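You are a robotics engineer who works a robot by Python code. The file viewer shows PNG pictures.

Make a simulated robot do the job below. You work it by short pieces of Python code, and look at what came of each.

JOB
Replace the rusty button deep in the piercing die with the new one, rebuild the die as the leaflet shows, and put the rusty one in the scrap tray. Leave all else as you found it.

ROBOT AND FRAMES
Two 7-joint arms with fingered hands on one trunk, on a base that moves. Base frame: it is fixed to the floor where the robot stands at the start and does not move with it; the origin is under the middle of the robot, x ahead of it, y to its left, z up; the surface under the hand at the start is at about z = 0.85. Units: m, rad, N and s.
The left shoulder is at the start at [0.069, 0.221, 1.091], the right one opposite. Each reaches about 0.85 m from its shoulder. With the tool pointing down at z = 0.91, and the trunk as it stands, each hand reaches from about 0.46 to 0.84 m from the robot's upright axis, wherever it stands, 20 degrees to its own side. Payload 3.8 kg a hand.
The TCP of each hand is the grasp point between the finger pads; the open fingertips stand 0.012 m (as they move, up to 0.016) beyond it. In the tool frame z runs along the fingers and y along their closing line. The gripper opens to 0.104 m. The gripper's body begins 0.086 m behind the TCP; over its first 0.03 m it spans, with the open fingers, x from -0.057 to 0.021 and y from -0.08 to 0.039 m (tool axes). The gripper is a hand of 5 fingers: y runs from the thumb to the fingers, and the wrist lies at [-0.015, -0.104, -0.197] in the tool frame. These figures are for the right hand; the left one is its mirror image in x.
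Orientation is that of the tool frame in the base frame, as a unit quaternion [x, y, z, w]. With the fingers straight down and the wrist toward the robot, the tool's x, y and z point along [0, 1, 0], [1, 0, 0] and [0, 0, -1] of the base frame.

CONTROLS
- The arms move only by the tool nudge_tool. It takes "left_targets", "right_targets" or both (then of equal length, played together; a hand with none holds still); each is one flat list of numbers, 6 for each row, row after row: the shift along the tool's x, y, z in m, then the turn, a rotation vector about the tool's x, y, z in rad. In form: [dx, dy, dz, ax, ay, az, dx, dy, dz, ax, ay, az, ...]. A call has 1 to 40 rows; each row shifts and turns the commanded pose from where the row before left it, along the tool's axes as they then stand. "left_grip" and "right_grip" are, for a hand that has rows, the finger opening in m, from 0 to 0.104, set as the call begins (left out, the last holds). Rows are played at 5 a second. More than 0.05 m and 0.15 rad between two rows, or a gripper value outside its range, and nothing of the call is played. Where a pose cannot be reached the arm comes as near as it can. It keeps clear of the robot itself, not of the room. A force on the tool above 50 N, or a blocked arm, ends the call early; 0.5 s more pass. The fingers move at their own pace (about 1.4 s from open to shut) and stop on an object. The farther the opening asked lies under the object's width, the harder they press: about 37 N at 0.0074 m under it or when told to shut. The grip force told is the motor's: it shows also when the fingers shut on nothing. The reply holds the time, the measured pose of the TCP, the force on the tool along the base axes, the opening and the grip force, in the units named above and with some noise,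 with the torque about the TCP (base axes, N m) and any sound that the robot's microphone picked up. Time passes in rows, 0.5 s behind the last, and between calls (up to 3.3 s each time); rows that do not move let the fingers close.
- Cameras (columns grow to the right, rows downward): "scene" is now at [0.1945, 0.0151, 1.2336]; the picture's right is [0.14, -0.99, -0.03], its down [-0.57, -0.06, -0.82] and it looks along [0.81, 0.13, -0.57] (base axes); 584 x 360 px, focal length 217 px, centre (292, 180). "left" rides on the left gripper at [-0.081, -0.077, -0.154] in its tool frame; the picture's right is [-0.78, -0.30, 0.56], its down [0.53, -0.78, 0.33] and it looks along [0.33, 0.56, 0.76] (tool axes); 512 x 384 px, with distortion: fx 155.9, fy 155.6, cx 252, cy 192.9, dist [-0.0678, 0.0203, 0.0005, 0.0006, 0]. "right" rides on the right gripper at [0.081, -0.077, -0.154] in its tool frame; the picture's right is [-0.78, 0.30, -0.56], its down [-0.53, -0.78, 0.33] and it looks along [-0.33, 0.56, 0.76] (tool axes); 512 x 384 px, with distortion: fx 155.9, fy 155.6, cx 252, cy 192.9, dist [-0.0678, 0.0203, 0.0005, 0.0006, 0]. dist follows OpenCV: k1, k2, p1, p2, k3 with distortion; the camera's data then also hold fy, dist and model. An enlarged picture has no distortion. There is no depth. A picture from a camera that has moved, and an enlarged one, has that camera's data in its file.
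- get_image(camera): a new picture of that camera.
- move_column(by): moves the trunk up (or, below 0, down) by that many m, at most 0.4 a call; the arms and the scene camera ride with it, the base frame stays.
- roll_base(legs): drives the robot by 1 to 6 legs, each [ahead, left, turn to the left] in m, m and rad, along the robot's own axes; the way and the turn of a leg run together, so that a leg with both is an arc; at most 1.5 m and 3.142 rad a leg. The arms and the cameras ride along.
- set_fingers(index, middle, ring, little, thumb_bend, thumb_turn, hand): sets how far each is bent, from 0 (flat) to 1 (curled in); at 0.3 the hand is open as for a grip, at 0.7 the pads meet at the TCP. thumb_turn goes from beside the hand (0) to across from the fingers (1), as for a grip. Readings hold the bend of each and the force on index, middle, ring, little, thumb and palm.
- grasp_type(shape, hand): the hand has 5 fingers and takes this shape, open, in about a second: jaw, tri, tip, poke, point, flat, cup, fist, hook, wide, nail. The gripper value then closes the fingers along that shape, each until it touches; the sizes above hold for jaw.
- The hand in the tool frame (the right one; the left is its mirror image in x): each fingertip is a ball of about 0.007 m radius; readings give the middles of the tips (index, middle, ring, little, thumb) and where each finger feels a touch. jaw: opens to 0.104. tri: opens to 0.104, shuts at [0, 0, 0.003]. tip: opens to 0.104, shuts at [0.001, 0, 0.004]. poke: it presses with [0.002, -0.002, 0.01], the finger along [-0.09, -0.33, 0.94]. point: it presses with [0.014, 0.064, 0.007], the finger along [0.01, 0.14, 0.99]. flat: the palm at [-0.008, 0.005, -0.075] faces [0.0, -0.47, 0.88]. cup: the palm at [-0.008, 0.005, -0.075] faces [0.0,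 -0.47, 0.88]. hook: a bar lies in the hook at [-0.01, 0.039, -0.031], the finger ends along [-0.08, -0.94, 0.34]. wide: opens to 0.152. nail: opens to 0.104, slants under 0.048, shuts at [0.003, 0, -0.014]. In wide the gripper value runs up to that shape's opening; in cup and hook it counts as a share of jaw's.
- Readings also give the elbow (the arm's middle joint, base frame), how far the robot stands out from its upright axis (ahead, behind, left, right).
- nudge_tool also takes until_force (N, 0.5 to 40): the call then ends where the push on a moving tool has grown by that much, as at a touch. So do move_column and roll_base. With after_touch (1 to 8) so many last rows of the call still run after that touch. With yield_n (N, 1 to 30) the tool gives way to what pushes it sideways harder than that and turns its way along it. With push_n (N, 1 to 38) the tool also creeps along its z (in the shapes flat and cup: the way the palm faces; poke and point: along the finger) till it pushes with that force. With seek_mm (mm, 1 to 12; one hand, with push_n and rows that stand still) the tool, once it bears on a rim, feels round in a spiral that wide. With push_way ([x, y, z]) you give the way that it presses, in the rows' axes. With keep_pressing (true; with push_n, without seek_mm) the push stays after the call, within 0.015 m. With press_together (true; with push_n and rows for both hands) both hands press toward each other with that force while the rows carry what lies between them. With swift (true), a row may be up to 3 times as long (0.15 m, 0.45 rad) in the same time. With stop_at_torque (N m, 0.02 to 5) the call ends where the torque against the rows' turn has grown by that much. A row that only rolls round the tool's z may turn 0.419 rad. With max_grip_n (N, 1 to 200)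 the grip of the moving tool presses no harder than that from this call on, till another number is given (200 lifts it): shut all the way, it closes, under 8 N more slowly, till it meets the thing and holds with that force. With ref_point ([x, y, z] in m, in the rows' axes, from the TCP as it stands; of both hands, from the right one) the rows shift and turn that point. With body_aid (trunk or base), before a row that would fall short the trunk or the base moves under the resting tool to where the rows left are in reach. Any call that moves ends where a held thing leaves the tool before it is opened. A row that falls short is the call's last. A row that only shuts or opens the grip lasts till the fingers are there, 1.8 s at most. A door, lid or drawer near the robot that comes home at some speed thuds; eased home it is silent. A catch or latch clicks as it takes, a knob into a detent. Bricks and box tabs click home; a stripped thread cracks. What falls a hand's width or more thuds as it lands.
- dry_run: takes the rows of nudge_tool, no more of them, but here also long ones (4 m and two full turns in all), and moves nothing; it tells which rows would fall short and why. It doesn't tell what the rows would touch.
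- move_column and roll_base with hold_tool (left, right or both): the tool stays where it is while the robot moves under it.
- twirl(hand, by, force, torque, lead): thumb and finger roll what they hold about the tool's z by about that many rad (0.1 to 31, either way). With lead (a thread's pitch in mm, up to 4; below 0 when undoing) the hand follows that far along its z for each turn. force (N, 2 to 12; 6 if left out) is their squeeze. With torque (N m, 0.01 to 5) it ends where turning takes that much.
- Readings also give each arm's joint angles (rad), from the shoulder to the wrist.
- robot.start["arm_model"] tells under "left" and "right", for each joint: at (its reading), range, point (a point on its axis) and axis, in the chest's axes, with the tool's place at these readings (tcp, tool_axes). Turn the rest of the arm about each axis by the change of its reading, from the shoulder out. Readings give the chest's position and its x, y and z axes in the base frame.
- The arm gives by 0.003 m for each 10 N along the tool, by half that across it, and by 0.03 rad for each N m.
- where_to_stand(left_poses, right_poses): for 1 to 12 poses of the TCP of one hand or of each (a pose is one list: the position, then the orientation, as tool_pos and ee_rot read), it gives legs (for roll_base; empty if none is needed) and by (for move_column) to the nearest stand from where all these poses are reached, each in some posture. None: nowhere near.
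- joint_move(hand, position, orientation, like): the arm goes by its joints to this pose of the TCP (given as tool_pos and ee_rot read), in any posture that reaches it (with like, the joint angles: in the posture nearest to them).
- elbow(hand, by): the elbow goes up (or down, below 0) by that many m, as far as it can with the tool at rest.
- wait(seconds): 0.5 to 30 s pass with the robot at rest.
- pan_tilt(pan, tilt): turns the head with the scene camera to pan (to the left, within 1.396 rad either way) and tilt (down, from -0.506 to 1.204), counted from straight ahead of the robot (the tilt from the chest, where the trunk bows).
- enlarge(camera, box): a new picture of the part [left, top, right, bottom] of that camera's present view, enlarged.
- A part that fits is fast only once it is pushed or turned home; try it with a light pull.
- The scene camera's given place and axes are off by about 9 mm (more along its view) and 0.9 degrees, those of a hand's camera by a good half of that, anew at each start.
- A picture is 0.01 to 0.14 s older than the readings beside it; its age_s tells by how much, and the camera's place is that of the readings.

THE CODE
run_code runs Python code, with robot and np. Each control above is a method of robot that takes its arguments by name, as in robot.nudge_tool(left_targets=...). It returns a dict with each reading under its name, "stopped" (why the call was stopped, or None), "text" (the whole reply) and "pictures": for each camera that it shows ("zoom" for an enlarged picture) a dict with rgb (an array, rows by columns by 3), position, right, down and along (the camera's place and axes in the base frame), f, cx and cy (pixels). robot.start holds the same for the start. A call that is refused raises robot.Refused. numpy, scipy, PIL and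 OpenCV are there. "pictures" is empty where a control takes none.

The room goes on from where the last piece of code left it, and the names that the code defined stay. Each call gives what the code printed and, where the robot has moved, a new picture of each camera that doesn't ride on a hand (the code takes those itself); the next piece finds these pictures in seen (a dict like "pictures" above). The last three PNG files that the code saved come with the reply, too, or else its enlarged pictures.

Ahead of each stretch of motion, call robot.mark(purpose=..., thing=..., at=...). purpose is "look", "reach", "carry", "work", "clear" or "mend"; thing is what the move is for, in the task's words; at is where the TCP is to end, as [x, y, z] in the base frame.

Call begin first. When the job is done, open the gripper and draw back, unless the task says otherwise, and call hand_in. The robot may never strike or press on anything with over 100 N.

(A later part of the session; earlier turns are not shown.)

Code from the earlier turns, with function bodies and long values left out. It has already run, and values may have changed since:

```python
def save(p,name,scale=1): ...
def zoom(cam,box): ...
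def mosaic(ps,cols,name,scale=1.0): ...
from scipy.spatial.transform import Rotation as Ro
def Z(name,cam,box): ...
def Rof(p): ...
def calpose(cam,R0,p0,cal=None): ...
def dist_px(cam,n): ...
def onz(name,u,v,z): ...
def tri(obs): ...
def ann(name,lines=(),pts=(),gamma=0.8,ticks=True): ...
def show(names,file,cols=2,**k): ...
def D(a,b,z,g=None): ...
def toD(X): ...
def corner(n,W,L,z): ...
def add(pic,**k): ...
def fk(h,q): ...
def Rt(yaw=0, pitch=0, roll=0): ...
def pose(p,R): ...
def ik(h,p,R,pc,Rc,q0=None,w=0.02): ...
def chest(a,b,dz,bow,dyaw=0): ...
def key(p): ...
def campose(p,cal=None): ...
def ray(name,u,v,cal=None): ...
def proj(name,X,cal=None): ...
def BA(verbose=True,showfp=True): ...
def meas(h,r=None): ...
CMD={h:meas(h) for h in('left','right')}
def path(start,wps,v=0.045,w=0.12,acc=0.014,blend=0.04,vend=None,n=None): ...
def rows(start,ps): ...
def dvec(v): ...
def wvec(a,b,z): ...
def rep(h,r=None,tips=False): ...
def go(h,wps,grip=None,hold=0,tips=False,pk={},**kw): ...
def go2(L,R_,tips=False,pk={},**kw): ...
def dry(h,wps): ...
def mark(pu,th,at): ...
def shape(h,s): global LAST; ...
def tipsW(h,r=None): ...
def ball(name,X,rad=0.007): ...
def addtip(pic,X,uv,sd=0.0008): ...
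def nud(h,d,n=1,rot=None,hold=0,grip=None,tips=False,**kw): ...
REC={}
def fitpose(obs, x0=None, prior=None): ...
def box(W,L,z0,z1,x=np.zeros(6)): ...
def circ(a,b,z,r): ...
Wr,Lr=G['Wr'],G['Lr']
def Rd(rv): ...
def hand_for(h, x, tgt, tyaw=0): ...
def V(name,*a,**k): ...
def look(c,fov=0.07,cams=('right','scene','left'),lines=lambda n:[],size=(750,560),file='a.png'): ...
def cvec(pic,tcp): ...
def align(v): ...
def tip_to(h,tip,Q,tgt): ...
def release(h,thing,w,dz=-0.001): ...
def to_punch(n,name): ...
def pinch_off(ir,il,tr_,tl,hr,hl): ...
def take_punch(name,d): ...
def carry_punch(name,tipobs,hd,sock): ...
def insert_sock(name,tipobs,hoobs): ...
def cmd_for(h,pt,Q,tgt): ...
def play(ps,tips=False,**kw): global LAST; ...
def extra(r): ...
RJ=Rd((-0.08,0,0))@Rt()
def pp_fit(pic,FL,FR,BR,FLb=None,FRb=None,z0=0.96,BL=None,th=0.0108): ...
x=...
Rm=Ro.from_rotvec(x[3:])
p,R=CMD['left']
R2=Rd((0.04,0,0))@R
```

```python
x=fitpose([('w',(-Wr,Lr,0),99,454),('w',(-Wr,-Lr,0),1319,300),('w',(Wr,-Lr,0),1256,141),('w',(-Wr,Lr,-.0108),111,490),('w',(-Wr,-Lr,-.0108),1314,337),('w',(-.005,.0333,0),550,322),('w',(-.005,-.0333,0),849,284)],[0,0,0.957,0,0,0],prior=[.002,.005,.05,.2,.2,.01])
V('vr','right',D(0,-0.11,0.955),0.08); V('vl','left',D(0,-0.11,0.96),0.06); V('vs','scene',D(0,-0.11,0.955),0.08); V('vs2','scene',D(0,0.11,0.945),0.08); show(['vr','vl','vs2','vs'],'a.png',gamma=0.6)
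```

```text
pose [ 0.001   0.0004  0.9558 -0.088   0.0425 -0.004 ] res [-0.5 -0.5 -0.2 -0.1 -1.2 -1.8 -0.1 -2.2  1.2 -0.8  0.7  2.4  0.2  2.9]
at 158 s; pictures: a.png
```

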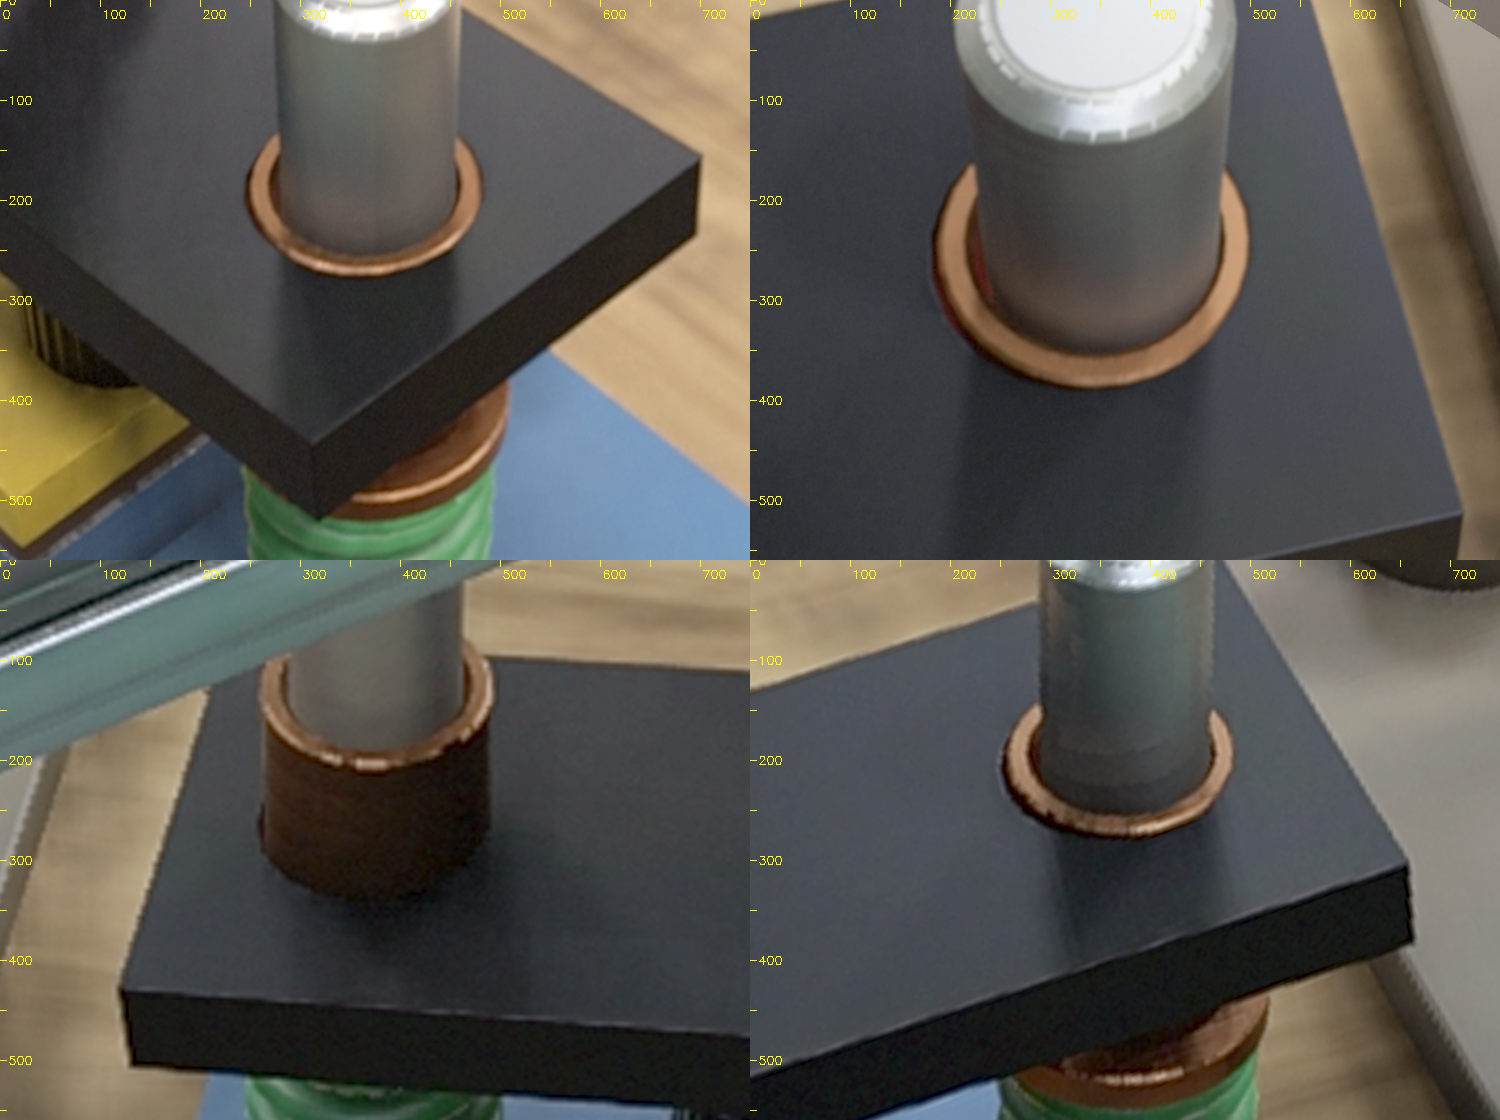

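```python
mark('mend','punch plate',CMD['left'][0])
nud('left',(0,0,-0.001),1,hold=1,grip=0.074)
V('w','scene',D(0,0,0.96),0.31,(1400,560),maxtiles=5); V('vr','right',D(0,-0.05,0.95),0.22,(1000,700),maxtiles=8); show(['w','vr'],'a.png',1,gamma=0.6)
```

```text
left t 159.4 D [ 0.0039 -0.0065  0.9579] rot [ 0.032 -0.006 -0.008] cmd-err [ 0.4 -1.4 -1. ] F [ 0.   0.  -0.7] T [-0.01 -0.    0.01] w 0.074 gf 0.1 [0.0, 0.1, 0.0, 0.0, 0.1, 0.0] stop: None
at 159 s; pictures: scene, a.png
```

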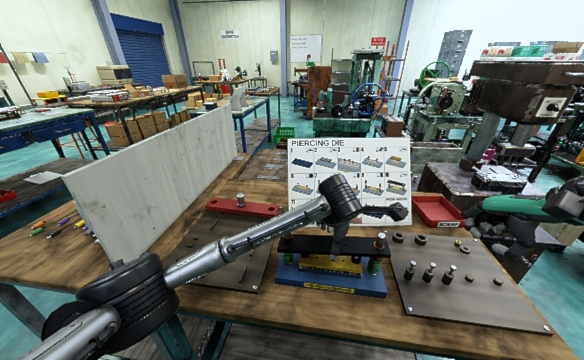

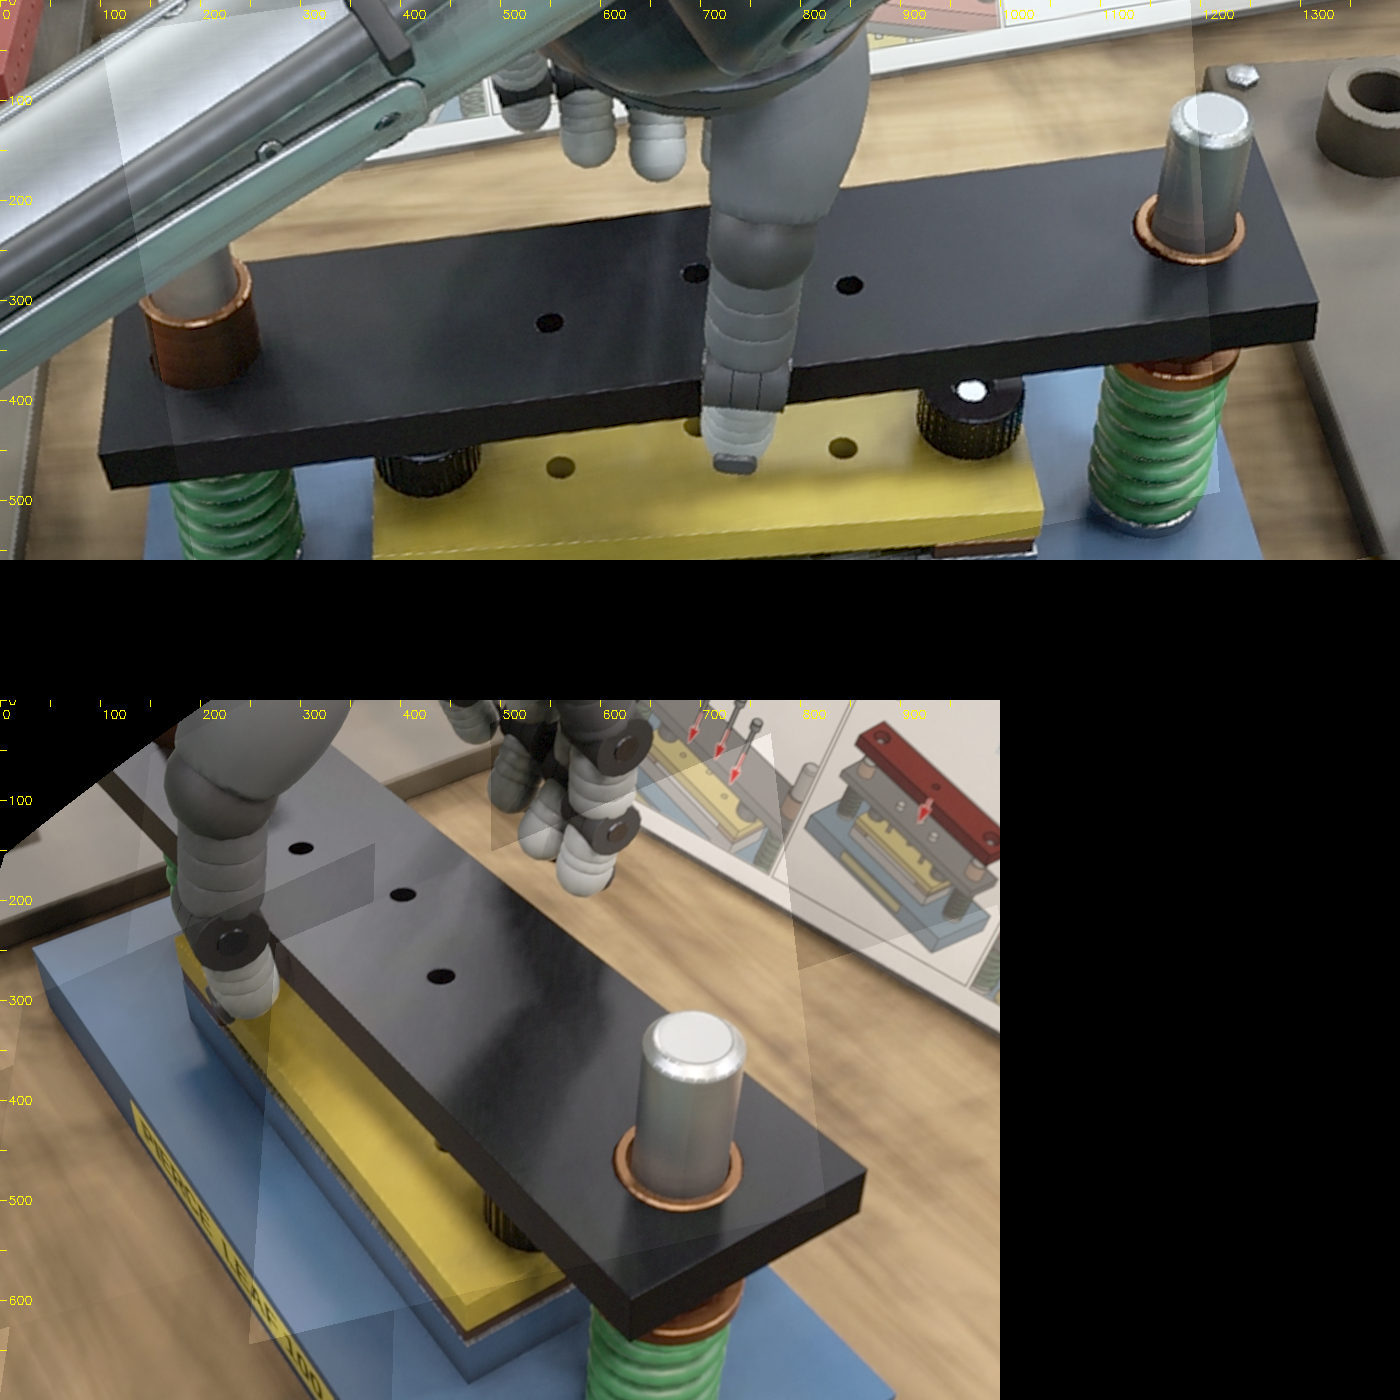

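```python
x=fitpose([('w',(-Wr,Lr,0),99,454),('w',(-Wr,-Lr,0),1319,301),('w',(Wr,-Lr,0),1256,142),('w',(-Wr,Lr,-.0108),111,490),('w',(-Wr,-Lr,-.0108),1314,337),('w',(-.005,.0333,0),550,322),('w',(-.005,-.0333,0),849,285),('w',(.005,0,0),694,272),
 ('vr',(-.005,.0333,0),301,148),('vr',(.005,0,0),402,194),('vr',(-.005,-.0333,0),441,276),('vr',(-Wr,-Lr,0),629,600),('vr',(Wr,-Lr,0),867,470)],[0,0,0.957,0,0,0],prior=[.002,.005,.05,.2,.2,.01])
def grasp_on(x,loc,Rrel):
    return D(*(Ro.from_rotvec(x[3:]).apply(loc)+x[:3])),Rd(x[3:])@Rrel
pg,Rg=grasp_on(x,(0.003,-0.002,-0.0103),RJ); print(toD(pg))
mark('mend','punch plate',pg)
go('left',[(pg,Rg)],pk=dict(v=0.008,w=0.07,acc=0.005,vend=0.003))
nud('left',(0,0,0),1,hold=5,grip=0.0,max_grip_n=18,tips=True)
Rm=Ro.from_rotvec(x[3:]); print([Rm.inv().apply(toD(t)-x[:3]) for t in tipsW('left')])
V('w','scene',D(0,0,0.96),0.31,(1400,560),maxtiles=5); V('vr','right',D(0,0,0.95),0.13); V('vl','left',D(0,0,0.95),0.13); mosaic([ann('w'),np.hstack([ann('vr',gamma=.6),ann('vl',gamma=.6)])],1,'a.png')
```

```text
pose [ 0.0005  0.0007  0.9571 -0.0868  0.0195 -0.0015] res [-2.6 -1.  -0.4 -1.6 -1.2 -7.5 -2.1 -3.4  0.7 -2.  -0.8  0.2 -0.7 -0.4  0.8  0.7 -1.2  3.7 -0.4  3.7 -1.9  3.2 -0.4  2.1 -1.2  2.2]
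[ 0.0033 -0.0022  0.947 ]
left t 160.7 D [ 0.0034 -0.0038  0.9475] rot [-0.171  0.014 -0.001] cmd-err [ 0.1 -1.6  0.5] F [-0.4  0.3 -0.2] T [ 0.01  0.01 -0.02] w 0.074 gf 0.1 [0.1, 0.0, 0.1, 0.0, 0.0, 0.1] stop: None
left t 163.4 D [ 0.0039 -0.0038  0.9474] rot [-0.169  0.01  -0.001] cmd-err [ 0.6 -1.   0.2] F [3.  0.  0.9] T [-0.04 -0.08 -0.11] w 0.0471 gf 17.9 [10.0, 6.3, 2.3, 0.0, 17.2, 0.0] stop: None
   tips [[-0.0053, 0.0263, 0.004], [0.0111, 0.0272, 0.0042], [0.0281, 0.0273, -0.0006], [0.043, 0.0411, -0.0122], [0.0001, -0.0385, 0.0032]] bend [0.55, 0.55, 0.55, 0.45, 0.48, 1.0] q [1.037, 0.305, -0.993, 1.655, 0.499, -1.459, 1.058] elbow [-0.2699  0.3094  1.0402]
   > left_mean force: [0.73, -0.26, 0.29]
   > left_touch: [[-0.0054, 0.0215, 0.0039], [0.0109, 0.0224, 0.004], [0.028, 0.022, 0.0005], -, [-0.0004, -0.0342, 0.003]]
   > right_mean force: [0.11, -0.11, 0.08]
[array([ 0.0299, -0.0092, -0.0133]), array([ 0.0308,  0.0071, -0.0149]), array([ 0.0309,  0.0245, -0.0115]), array([ 0.0446,  0.0403, -0.001 ]), array([-0.0349, -0.0037, -0.0136])]
at 163 s; pictures: scene, a.png
```

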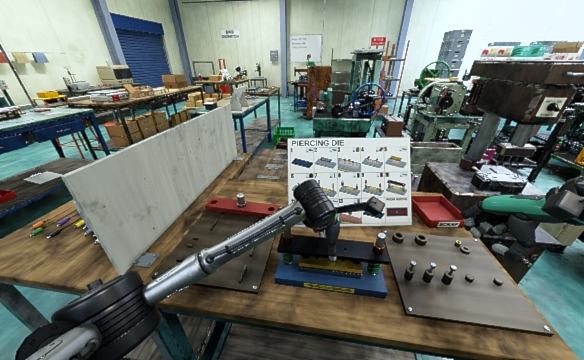

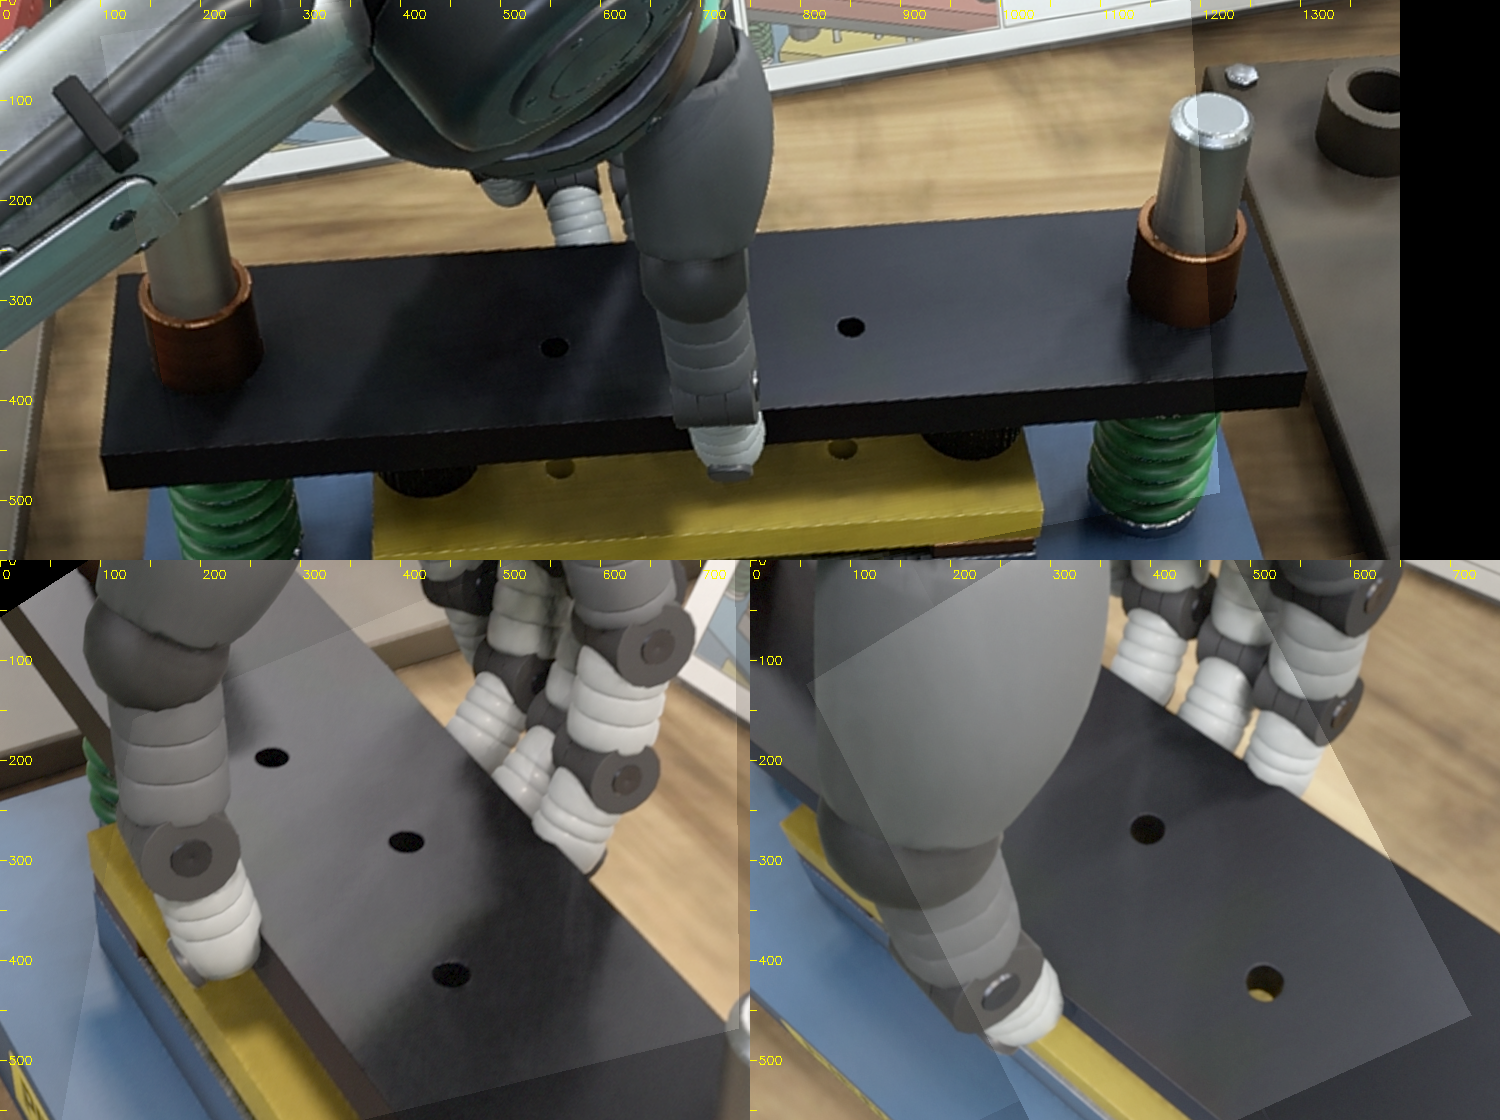

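```python
x=np.array([0,0,0.947,0,0,0.]); pg,Rg=grasp_on(x,(0.0045,-0.002,-0.0103),RJ)
mark('mend','punch plate',pg)
p,R=CMD['left']; ps=[(p,R)]+path((p,R),[(pg,Rg)],v=0.006,w=0.05,acc=0.005,vend=0.003)
play({'left':ps},left_grip=0.074)
nud('left',(0,0,0),1,hold=5,grip=0.0,max_grip_n=18,tips=True)
print([toD(t) for t in tipsW('left')])
def look3(z,fov=0.13):
    V('w','scene',D(0,0,z),0.31,(1400,560),maxtiles=5); V('vr','right',D(0,0,z),fov); V('vl','left',D(0,0,z),fov); mosaic([ann('w'),np.hstack([ann('vr',gamma=.6),ann('vl',gamma=.6)])],1,'a.png')
look3(0.95)
```

```text
left t 165.6 D [ 0.0041 -0.0015  0.936 ] rot [-0.086 -0.002  0.003] cmd-err [-0.4  0.5 -0.7] F [-0.  -0.9  0.8] T [-0.03  0.01  0.01] w 0.073 gf 0.0 [0.0, 0.0, 0.0, 0.1, 0.0, 0.0] stop: None
left t 168.5 D [ 0.0054 -0.002   0.935 ] rot [-0.082  0.003 -0.003] cmd-err [ 1.1 -0.2 -1.5] F [-0.8  0.4 -1.9] T [-0.03  0.07 -0.19] w 0.0438 gf 17.8 [8.8, 4.6, 2.8, 1.4, 18.6, 0.1] stop: None
   tips [[-0.006, 0.0243, 0.004], [0.0113, 0.0232, 0.0036], [0.0283, 0.0255, -0.0008], [0.0434, 0.0263, -0.0117], [-0.0007, -0.0394, 0.0032]] bend [0.57, 0.58, 0.56, 0.58, 0.49, 1.0] q [1.056, 0.279, -1.04, 1.621, 0.454, -1.492, 1.047] elbow [-0.2686  0.3007  1.0462]
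   > left_mean force: [-0.07, -0.07, 0.11]
   > left_touch: [[-0.0062, 0.022, 0.0005], [0.0104, 0.0213, -0.0013], [0.0272, 0.0207, -0.0033], [0.0426, 0.0207, -0.0125], [0.001, -0.0356, -0.0001]]
   > right_mean force: [-0.15, 0.11, -0.06]
[array([ 0.0297, -0.0084,  0.9314]), array([0.0286, 0.0089, 0.9304]), array([0.031 , 0.0262, 0.9334]), array([0.0319, 0.0421, 0.943 ]), array([-0.034 , -0.0029,  0.932 ])]
at 169 s; pictures: scene, a.png
```

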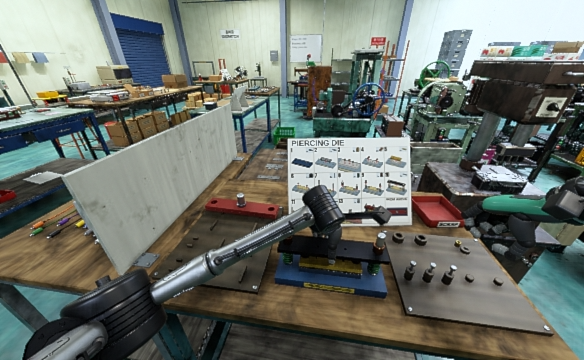

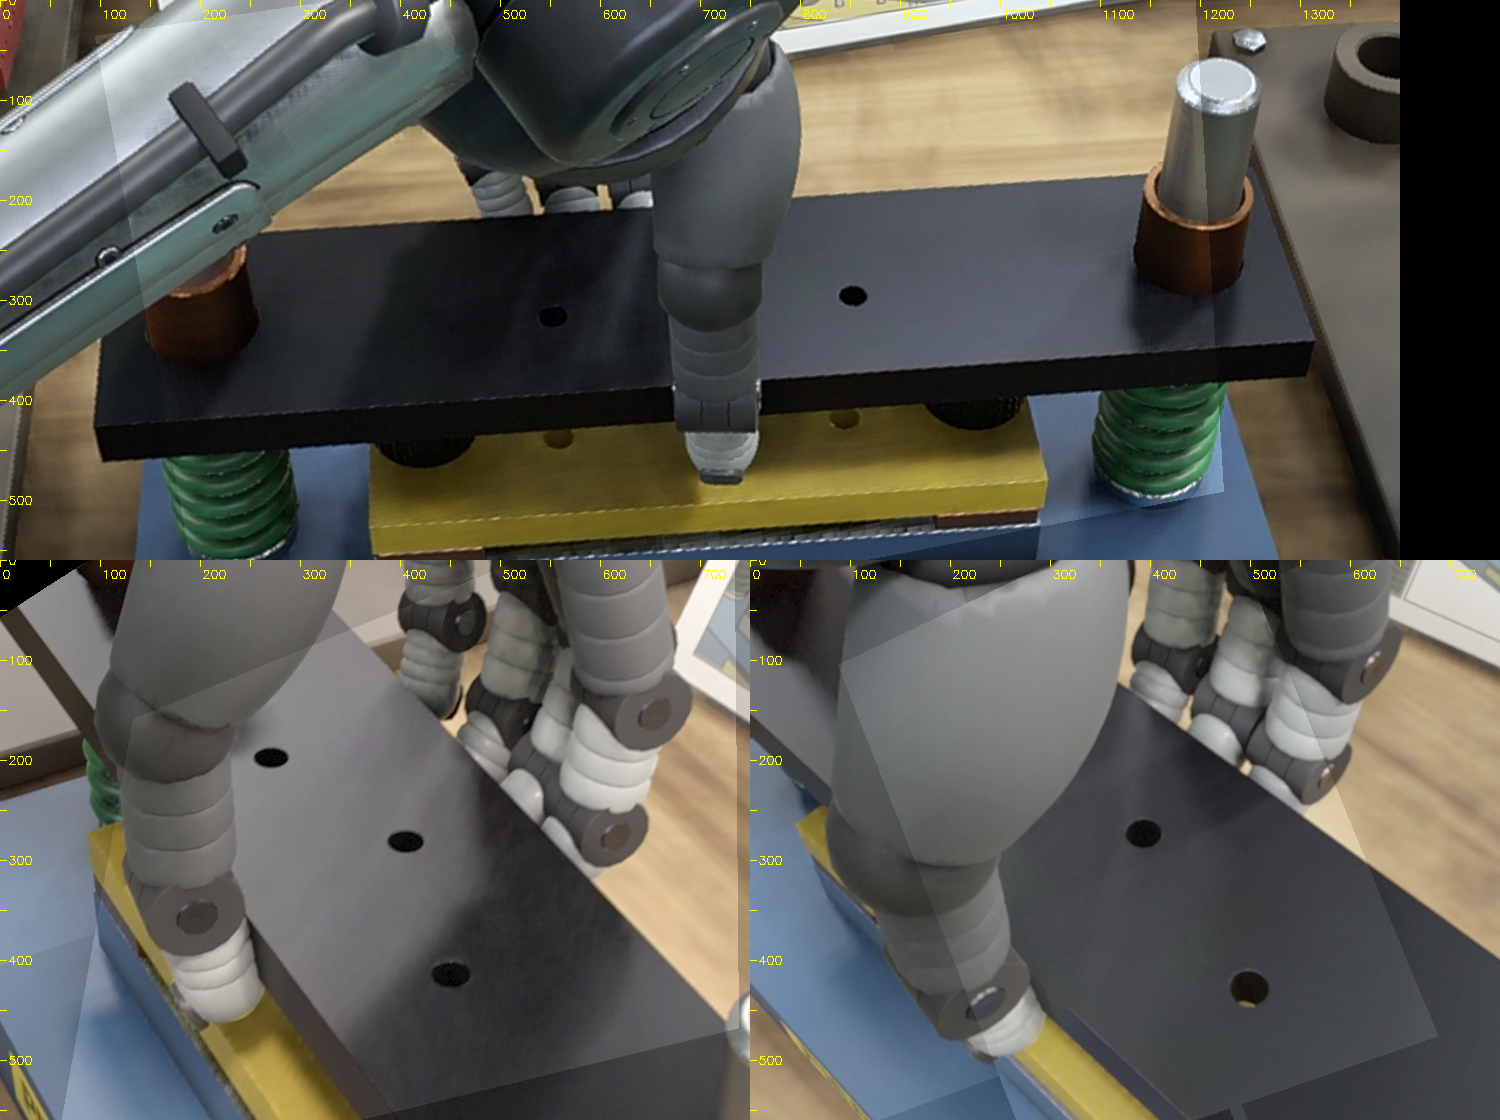

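```python
REC['pp_grasp']=meas('left')
mark('carry','punch plate',CMD['left'][0]+[0,0,0.012])
p,R=CMD['left']; R2=Rd((0,0,-0.025))@R
go('left',[(p+[0,0,0.002],R2),(p+[0,0,0.012],R2)],hold=2,tips=True,pk=dict(v=0.002,w=0.02,acc=0.002,blend=0.001),until_force=17)
look3(0.96)
```

```text
left t 170.5 D [ 0.0043 -0.0009  0.9428] rot [-0.085  0.003 -0.02 ] cmd-err [-0.4  1.  -5.1] F [ -1.6   0.8 -17.2] T [ 0.01  0.03 -0.09] w 0.0426 gf 17.9 [10.7, 5.6, 3.0, 1.4, 19.4, 0.0] stop: None
   tips [[-0.0047, 0.025, 0.0046], [0.0113, 0.0232, 0.0036], [0.0279, 0.0246, 0.0013], [0.0429, 0.0247, -0.0118], [-0.0007, -0.0394, 0.0032]] bend [0.56, 0.57, 0.56, 0.58, 0.51, 1.0] q [1.065, 0.281, -1.031, 1.634, 0.468, -1.503, 1.028] elbow [-0.2673  0.2999  1.0499]
   > left_mean force: [-1.4, 1.67, -17.34]
   > left_touch: [[-0.0058, 0.021, 0.001], [0.0096, 0.0207, 0.0004], [0.0266, 0.021, -0.0018], [0.043, 0.0195, -0.0121], [0.0, -0.0349, 0.0022]]
   > right_mean force: [0.19, -0.4, -0.26]
at 171 s; pictures: scene, a.png
```

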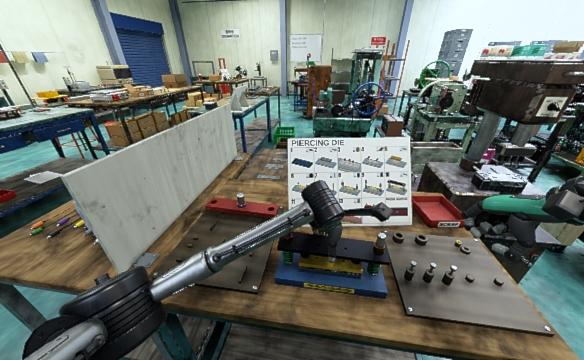

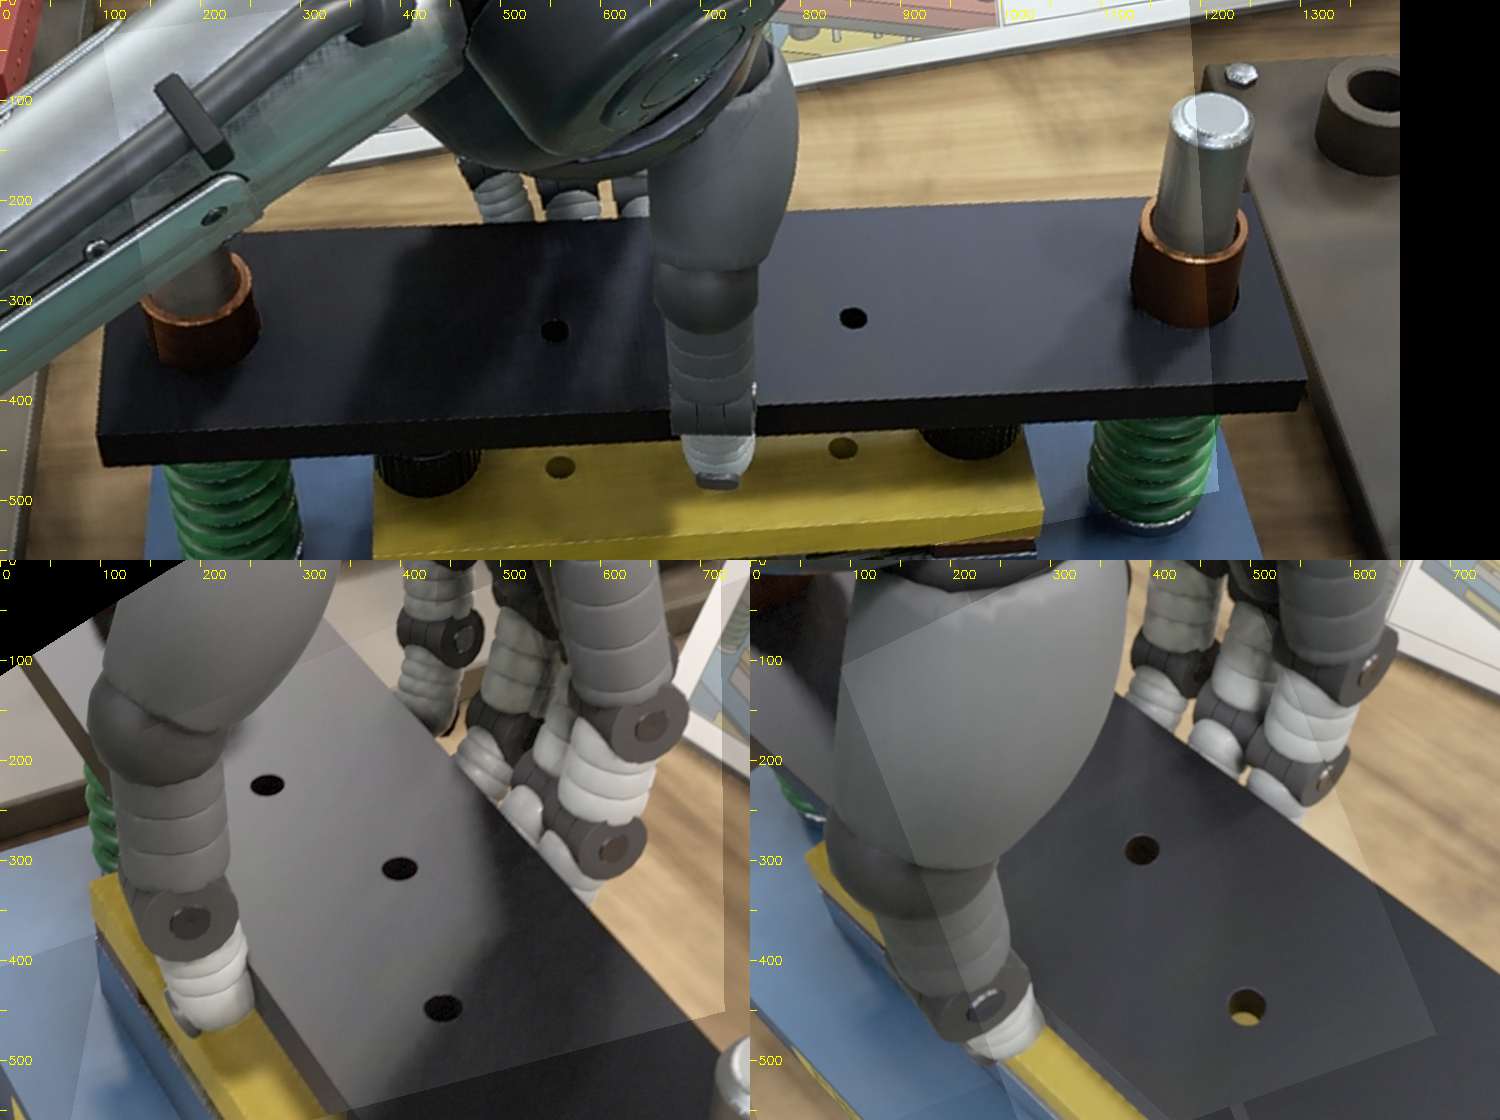

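```python
HL,HM,HR=(-.005,.0333,0),(.005,0,0),(-.005,-.0333,0)
V('vr2','right',D(0,-0.11,0.95),0.09); V('vl2','left',D(0,-0.11,0.95),0.09); show(['vr2','vl2'],'a.png',gamma=.6)
x=fitpose([('w',(-Wr,Lr,0),96,435),('w',(-Wr,-Lr,0),1306,379),('w',(-Wr,Lr,-.0108),105,467),('w',(-Wr,-Lr,-.0108),1298,410),('w',HL,554,330),('w',HR,853,318),('vr',HL,267,225),('vr',HM,399,308),('vr',HR,443,448),('vl',HM,392,290),('vl',HR,497,446)],[0,0,0.95,0,0,0],prior=[.002,.005,.05,.2,.2,.01])
```

```text
pose [-0.0004 -0.0005  0.9519  0.0273 -0.125  -0.0041] res [-1.5  1.6  1.6  0.6 -3.1 -1.6 -1.3 -1.8  0.3  1.3 -0.5  0.1  0.4  0.5  0.  -0.5 -1.6 -0.5  2.3  0.4  2.1  1.8]
at 171 s; pictures: a.png
```

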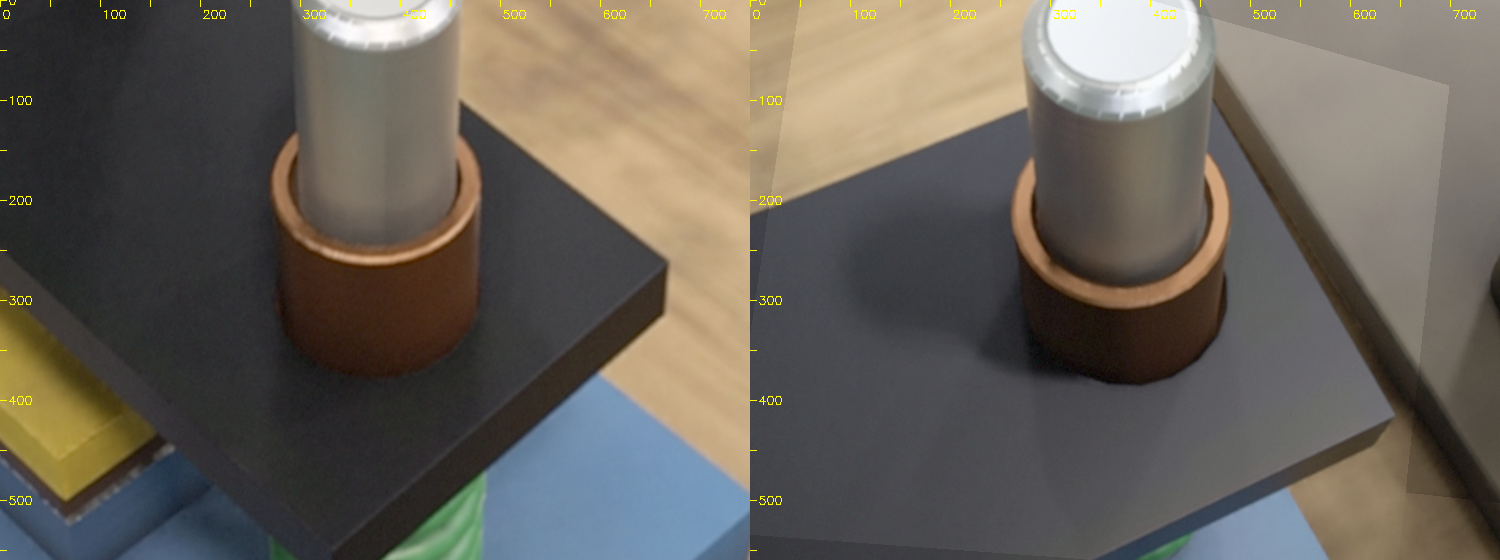

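```python
import inspect
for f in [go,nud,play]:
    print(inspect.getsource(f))
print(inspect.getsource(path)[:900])
print(REC)
rep('left',tips=True)
look3(0.95)
```

```text
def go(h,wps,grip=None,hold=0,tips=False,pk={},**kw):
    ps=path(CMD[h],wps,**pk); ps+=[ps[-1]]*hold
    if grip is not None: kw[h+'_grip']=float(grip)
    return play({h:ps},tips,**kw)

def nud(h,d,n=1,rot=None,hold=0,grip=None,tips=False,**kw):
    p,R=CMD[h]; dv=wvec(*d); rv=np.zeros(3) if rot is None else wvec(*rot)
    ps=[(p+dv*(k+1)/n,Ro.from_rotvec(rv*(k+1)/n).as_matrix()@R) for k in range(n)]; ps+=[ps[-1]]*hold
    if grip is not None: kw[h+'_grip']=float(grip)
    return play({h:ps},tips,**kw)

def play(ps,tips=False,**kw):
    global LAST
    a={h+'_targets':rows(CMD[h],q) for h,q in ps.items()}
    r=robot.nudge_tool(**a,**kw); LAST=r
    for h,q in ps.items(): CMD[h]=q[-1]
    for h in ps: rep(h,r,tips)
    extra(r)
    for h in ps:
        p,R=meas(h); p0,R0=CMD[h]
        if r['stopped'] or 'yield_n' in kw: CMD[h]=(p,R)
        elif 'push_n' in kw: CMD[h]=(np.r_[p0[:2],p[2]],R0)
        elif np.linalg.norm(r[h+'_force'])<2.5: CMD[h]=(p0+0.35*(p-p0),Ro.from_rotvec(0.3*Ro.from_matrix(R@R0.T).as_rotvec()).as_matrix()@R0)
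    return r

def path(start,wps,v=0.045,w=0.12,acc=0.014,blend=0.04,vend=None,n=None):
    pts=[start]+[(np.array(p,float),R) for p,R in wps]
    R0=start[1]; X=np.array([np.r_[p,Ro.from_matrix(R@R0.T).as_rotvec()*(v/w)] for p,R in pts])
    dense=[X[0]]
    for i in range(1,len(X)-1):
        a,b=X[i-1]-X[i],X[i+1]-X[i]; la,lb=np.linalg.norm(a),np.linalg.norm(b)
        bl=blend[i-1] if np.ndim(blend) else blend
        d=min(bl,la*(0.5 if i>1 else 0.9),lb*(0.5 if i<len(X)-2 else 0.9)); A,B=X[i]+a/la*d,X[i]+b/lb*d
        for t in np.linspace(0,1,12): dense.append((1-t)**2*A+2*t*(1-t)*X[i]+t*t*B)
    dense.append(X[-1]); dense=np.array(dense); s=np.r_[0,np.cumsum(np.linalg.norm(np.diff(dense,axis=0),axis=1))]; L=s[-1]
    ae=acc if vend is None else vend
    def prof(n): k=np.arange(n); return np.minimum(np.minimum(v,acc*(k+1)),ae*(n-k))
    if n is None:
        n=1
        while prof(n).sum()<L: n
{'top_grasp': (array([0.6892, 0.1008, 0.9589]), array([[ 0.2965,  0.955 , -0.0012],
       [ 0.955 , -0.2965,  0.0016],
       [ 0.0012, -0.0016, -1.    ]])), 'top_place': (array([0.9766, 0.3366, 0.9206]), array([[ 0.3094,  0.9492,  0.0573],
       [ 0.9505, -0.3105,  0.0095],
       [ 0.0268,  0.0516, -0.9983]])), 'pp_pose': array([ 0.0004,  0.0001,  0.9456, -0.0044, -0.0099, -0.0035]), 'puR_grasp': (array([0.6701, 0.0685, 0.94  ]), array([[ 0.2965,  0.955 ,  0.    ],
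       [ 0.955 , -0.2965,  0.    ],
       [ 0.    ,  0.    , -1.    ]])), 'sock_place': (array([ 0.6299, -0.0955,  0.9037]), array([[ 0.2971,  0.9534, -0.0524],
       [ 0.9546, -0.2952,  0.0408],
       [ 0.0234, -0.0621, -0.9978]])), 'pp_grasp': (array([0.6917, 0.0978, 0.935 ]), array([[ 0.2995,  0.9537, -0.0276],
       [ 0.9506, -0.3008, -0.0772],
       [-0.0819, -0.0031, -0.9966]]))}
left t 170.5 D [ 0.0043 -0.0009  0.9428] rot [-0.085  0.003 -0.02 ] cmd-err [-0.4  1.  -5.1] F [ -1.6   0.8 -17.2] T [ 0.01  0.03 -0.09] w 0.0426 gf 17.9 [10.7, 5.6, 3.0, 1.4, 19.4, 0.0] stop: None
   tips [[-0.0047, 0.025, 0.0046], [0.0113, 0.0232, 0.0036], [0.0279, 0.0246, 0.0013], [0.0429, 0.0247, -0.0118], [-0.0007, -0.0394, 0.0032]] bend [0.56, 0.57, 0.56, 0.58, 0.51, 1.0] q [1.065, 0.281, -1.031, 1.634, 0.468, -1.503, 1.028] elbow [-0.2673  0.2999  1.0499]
at 171 s; pictures: a.png
```

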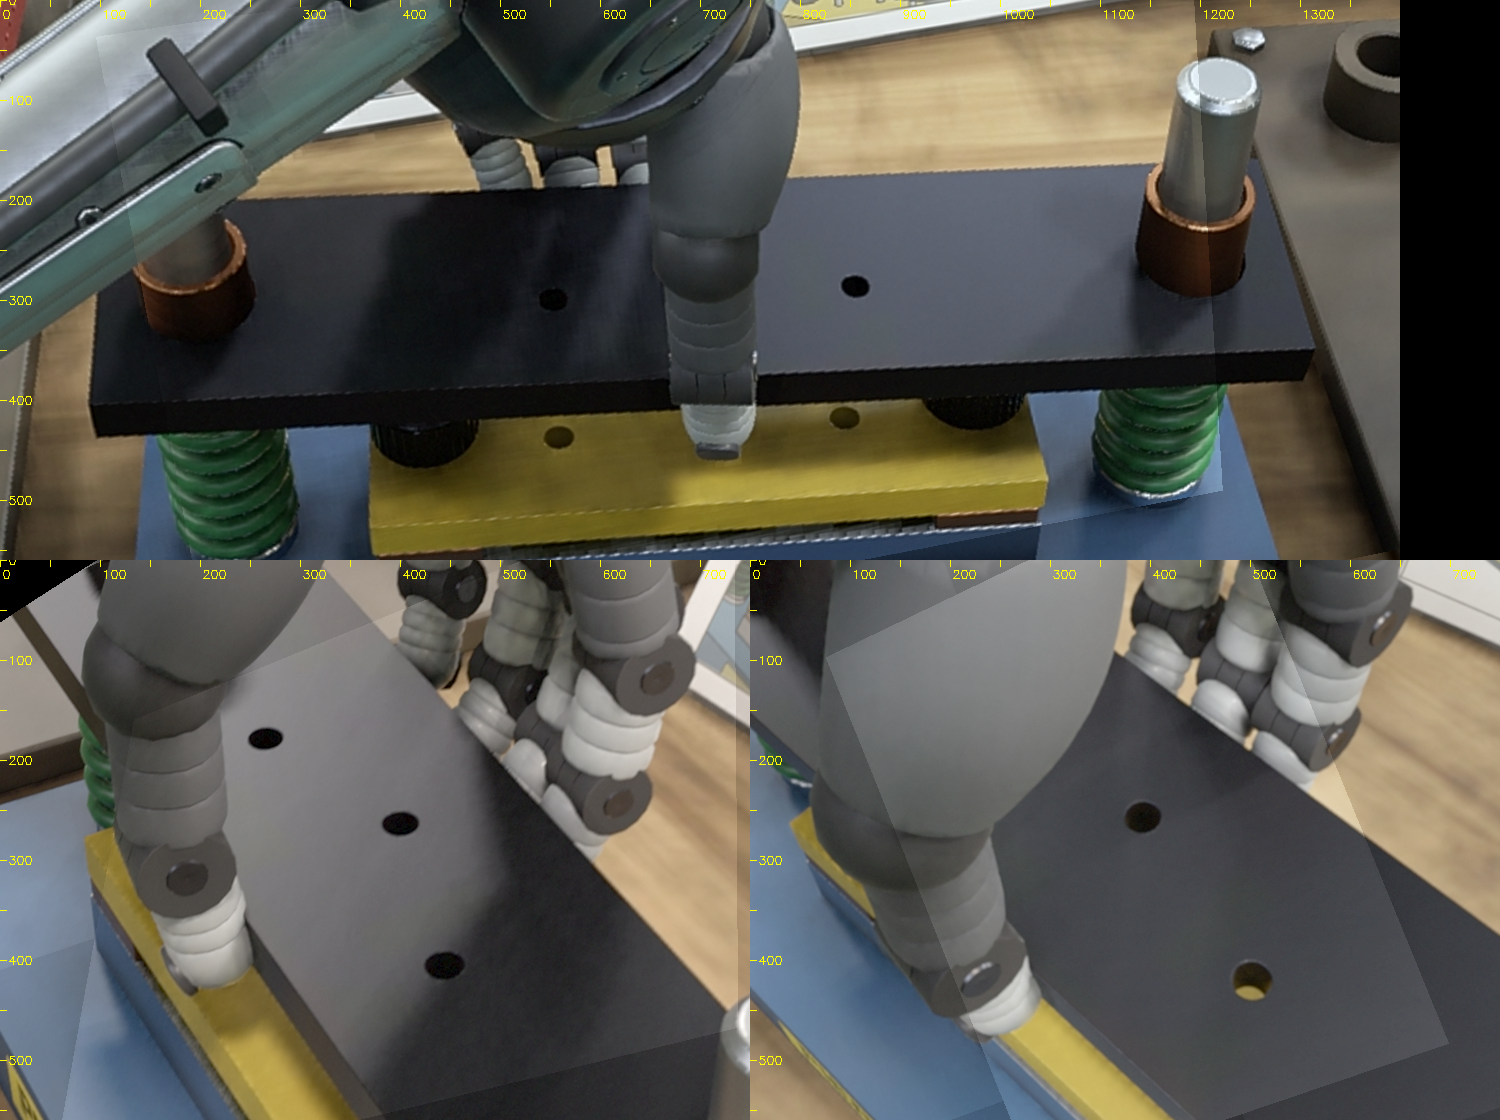

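```python
mark('mend','punch plate levelled on the bushes',CMD['left'][0]+[0,0,-0.0015])
nud('left',(0,0,-0.0015),3,rot=(-0.015,0.11,0.01),hold=2,tips=True)
look3(0.95)
```

```text
left t 171.8 D [ 0.0051 -0.0022  0.945 ] rot [-0.097  0.101 -0.013] cmd-err [ 0.3 -0.3 -1.4] F [ -2.5   2.  -13.5] T [ 0.04 -0.07 -0.1 ] w 0.0414 gf 17.5 [10.5, 4.3, 2.5, 1.6, 19.0, 0.0] stop: None
   tips [[-0.0047, 0.025, 0.0046], [0.0113, 0.0232, 0.0036], [0.0282, 0.025, 0.0], [0.0429, 0.0247, -0.0118], [-0.0007, -0.0394, 0.0032]] bend [0.56, 0.58, 0.57, 0.58, 0.53, 1.0] q [1.087, 0.246, -0.991, 1.555, 0.557, -1.538, 0.984] elbow [-0.2618  0.2933  1.0538]
   > left_mean force: [-1.58, 2.81, -13.82]
   > left_touch: [[-0.0054, 0.0212, 0.0012], [0.0104, 0.0212, -0.0008], [0.0277, 0.0202, -0.0033], [0.0427, 0.02, -0.0101], [0.0002, -0.0351, 0.0002]]
   > right_mean force: [0.07, 0.31, -0.08]
at 172 s; pictures: scene, a.png
```

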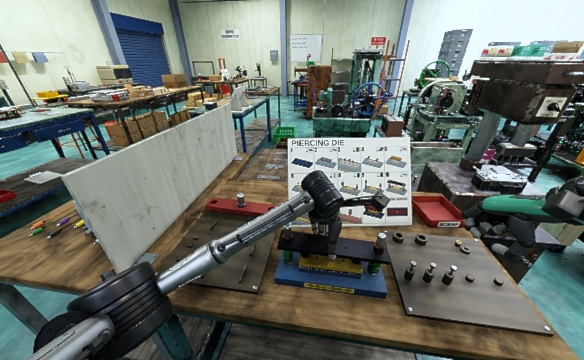

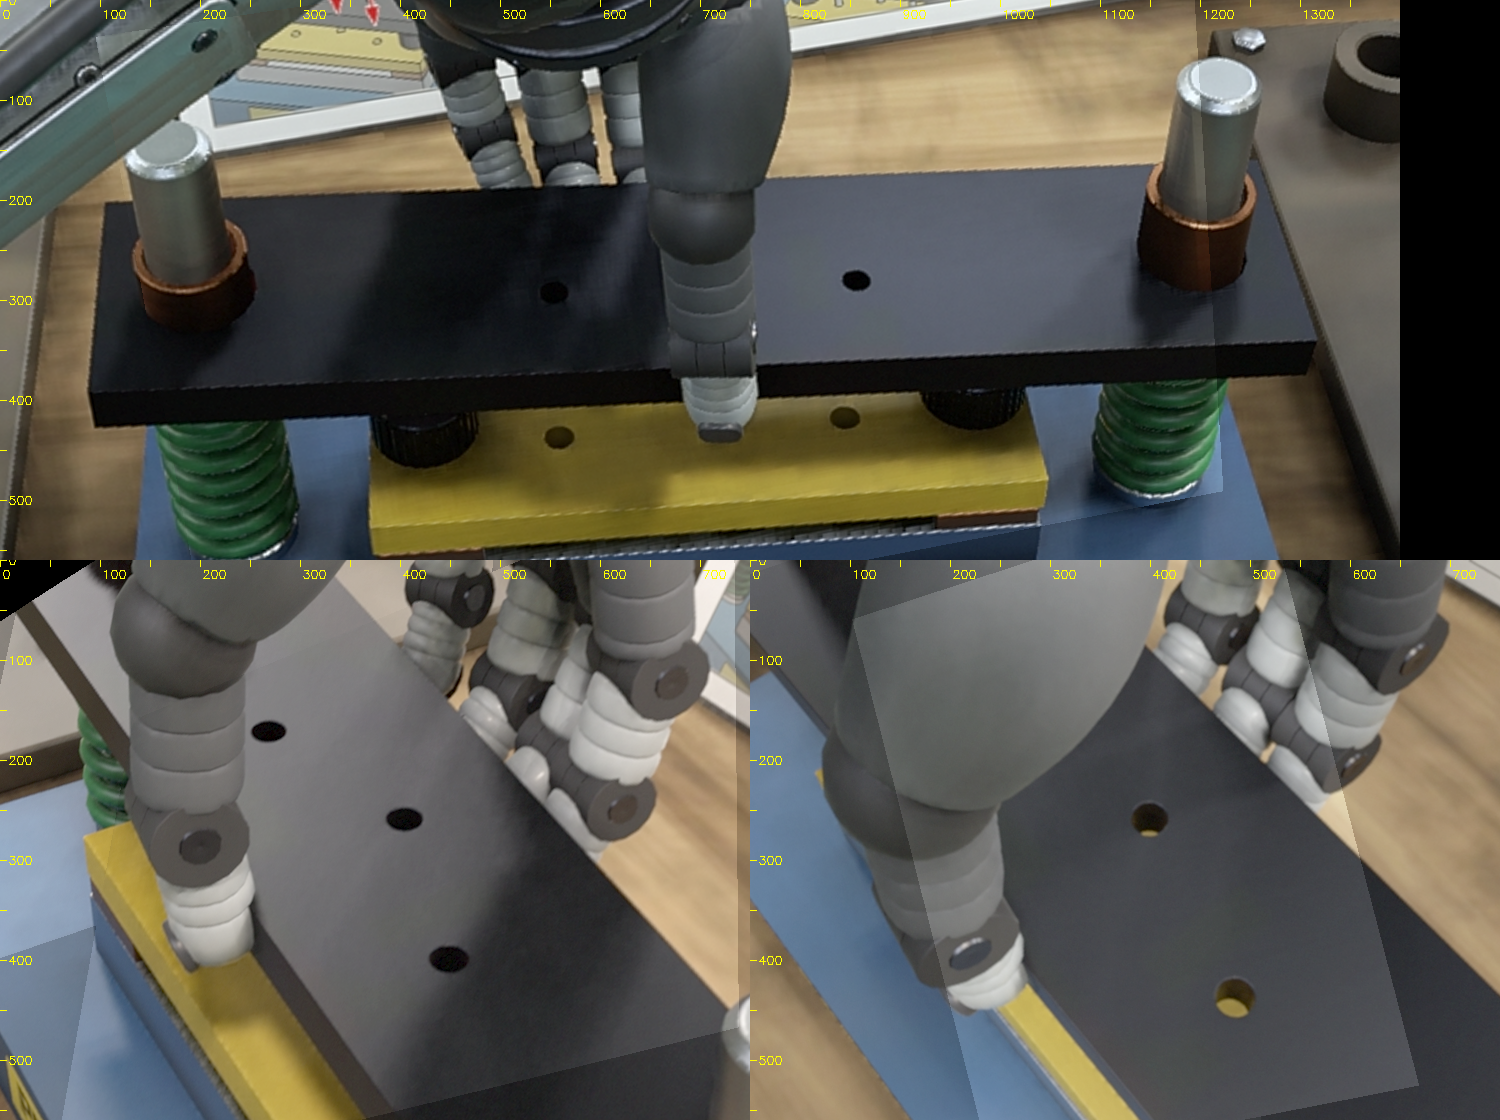

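```python
print(HL,HM,HR)
pa,pb=0.0277,0.132
x=fitpose([('w',(pa,pb,0),105,203),('w',(-pa,pb,0),90,392),('w',(-pa,-pb,0),1316,341),('w',(-0.005,0.0333,0),553,292),('w',(-0.005,-0.0333,0),856,280),
 ('vr',(-0.005,0.0333,0),268,171),('vr',(0.005,0,0),404,259),('vr',(-0.005,-0.0333,0),449,399),('vl',(0.005,0,0),399,259),('vl',(-0.005,-0.0333,0),485,438)],[0,0,0.953,0,0,0])
print([toD(t).round(4) for t in tipsW('left')])
```

```text
(-0.005, 0.0333, 0) (0.005, 0, 0) (-0.005, -0.0333, 0)
pose [ 0.0001 -0.0008  0.953   0.0355 -0.0496 -0.0012] res [-0.8 -1.2 -3.4  0.2  1.6 -1.1  0.9  0.8  0.   0.8 -0.2  1.1 -0.9  0.7 -2.   0.6  1.8 -1.1  2.2 -0.3]
[array([ 0.0294, -0.0078,  0.9384]), array([0.0279, 0.0082, 0.938 ]), array([0.0302, 0.0254, 0.9398]), array([0.0312, 0.0411, 0.95  ]), array([-0.0345, -0.0025,  0.9458])]
at 172 s; pictures: none, as the robot has not moved
```

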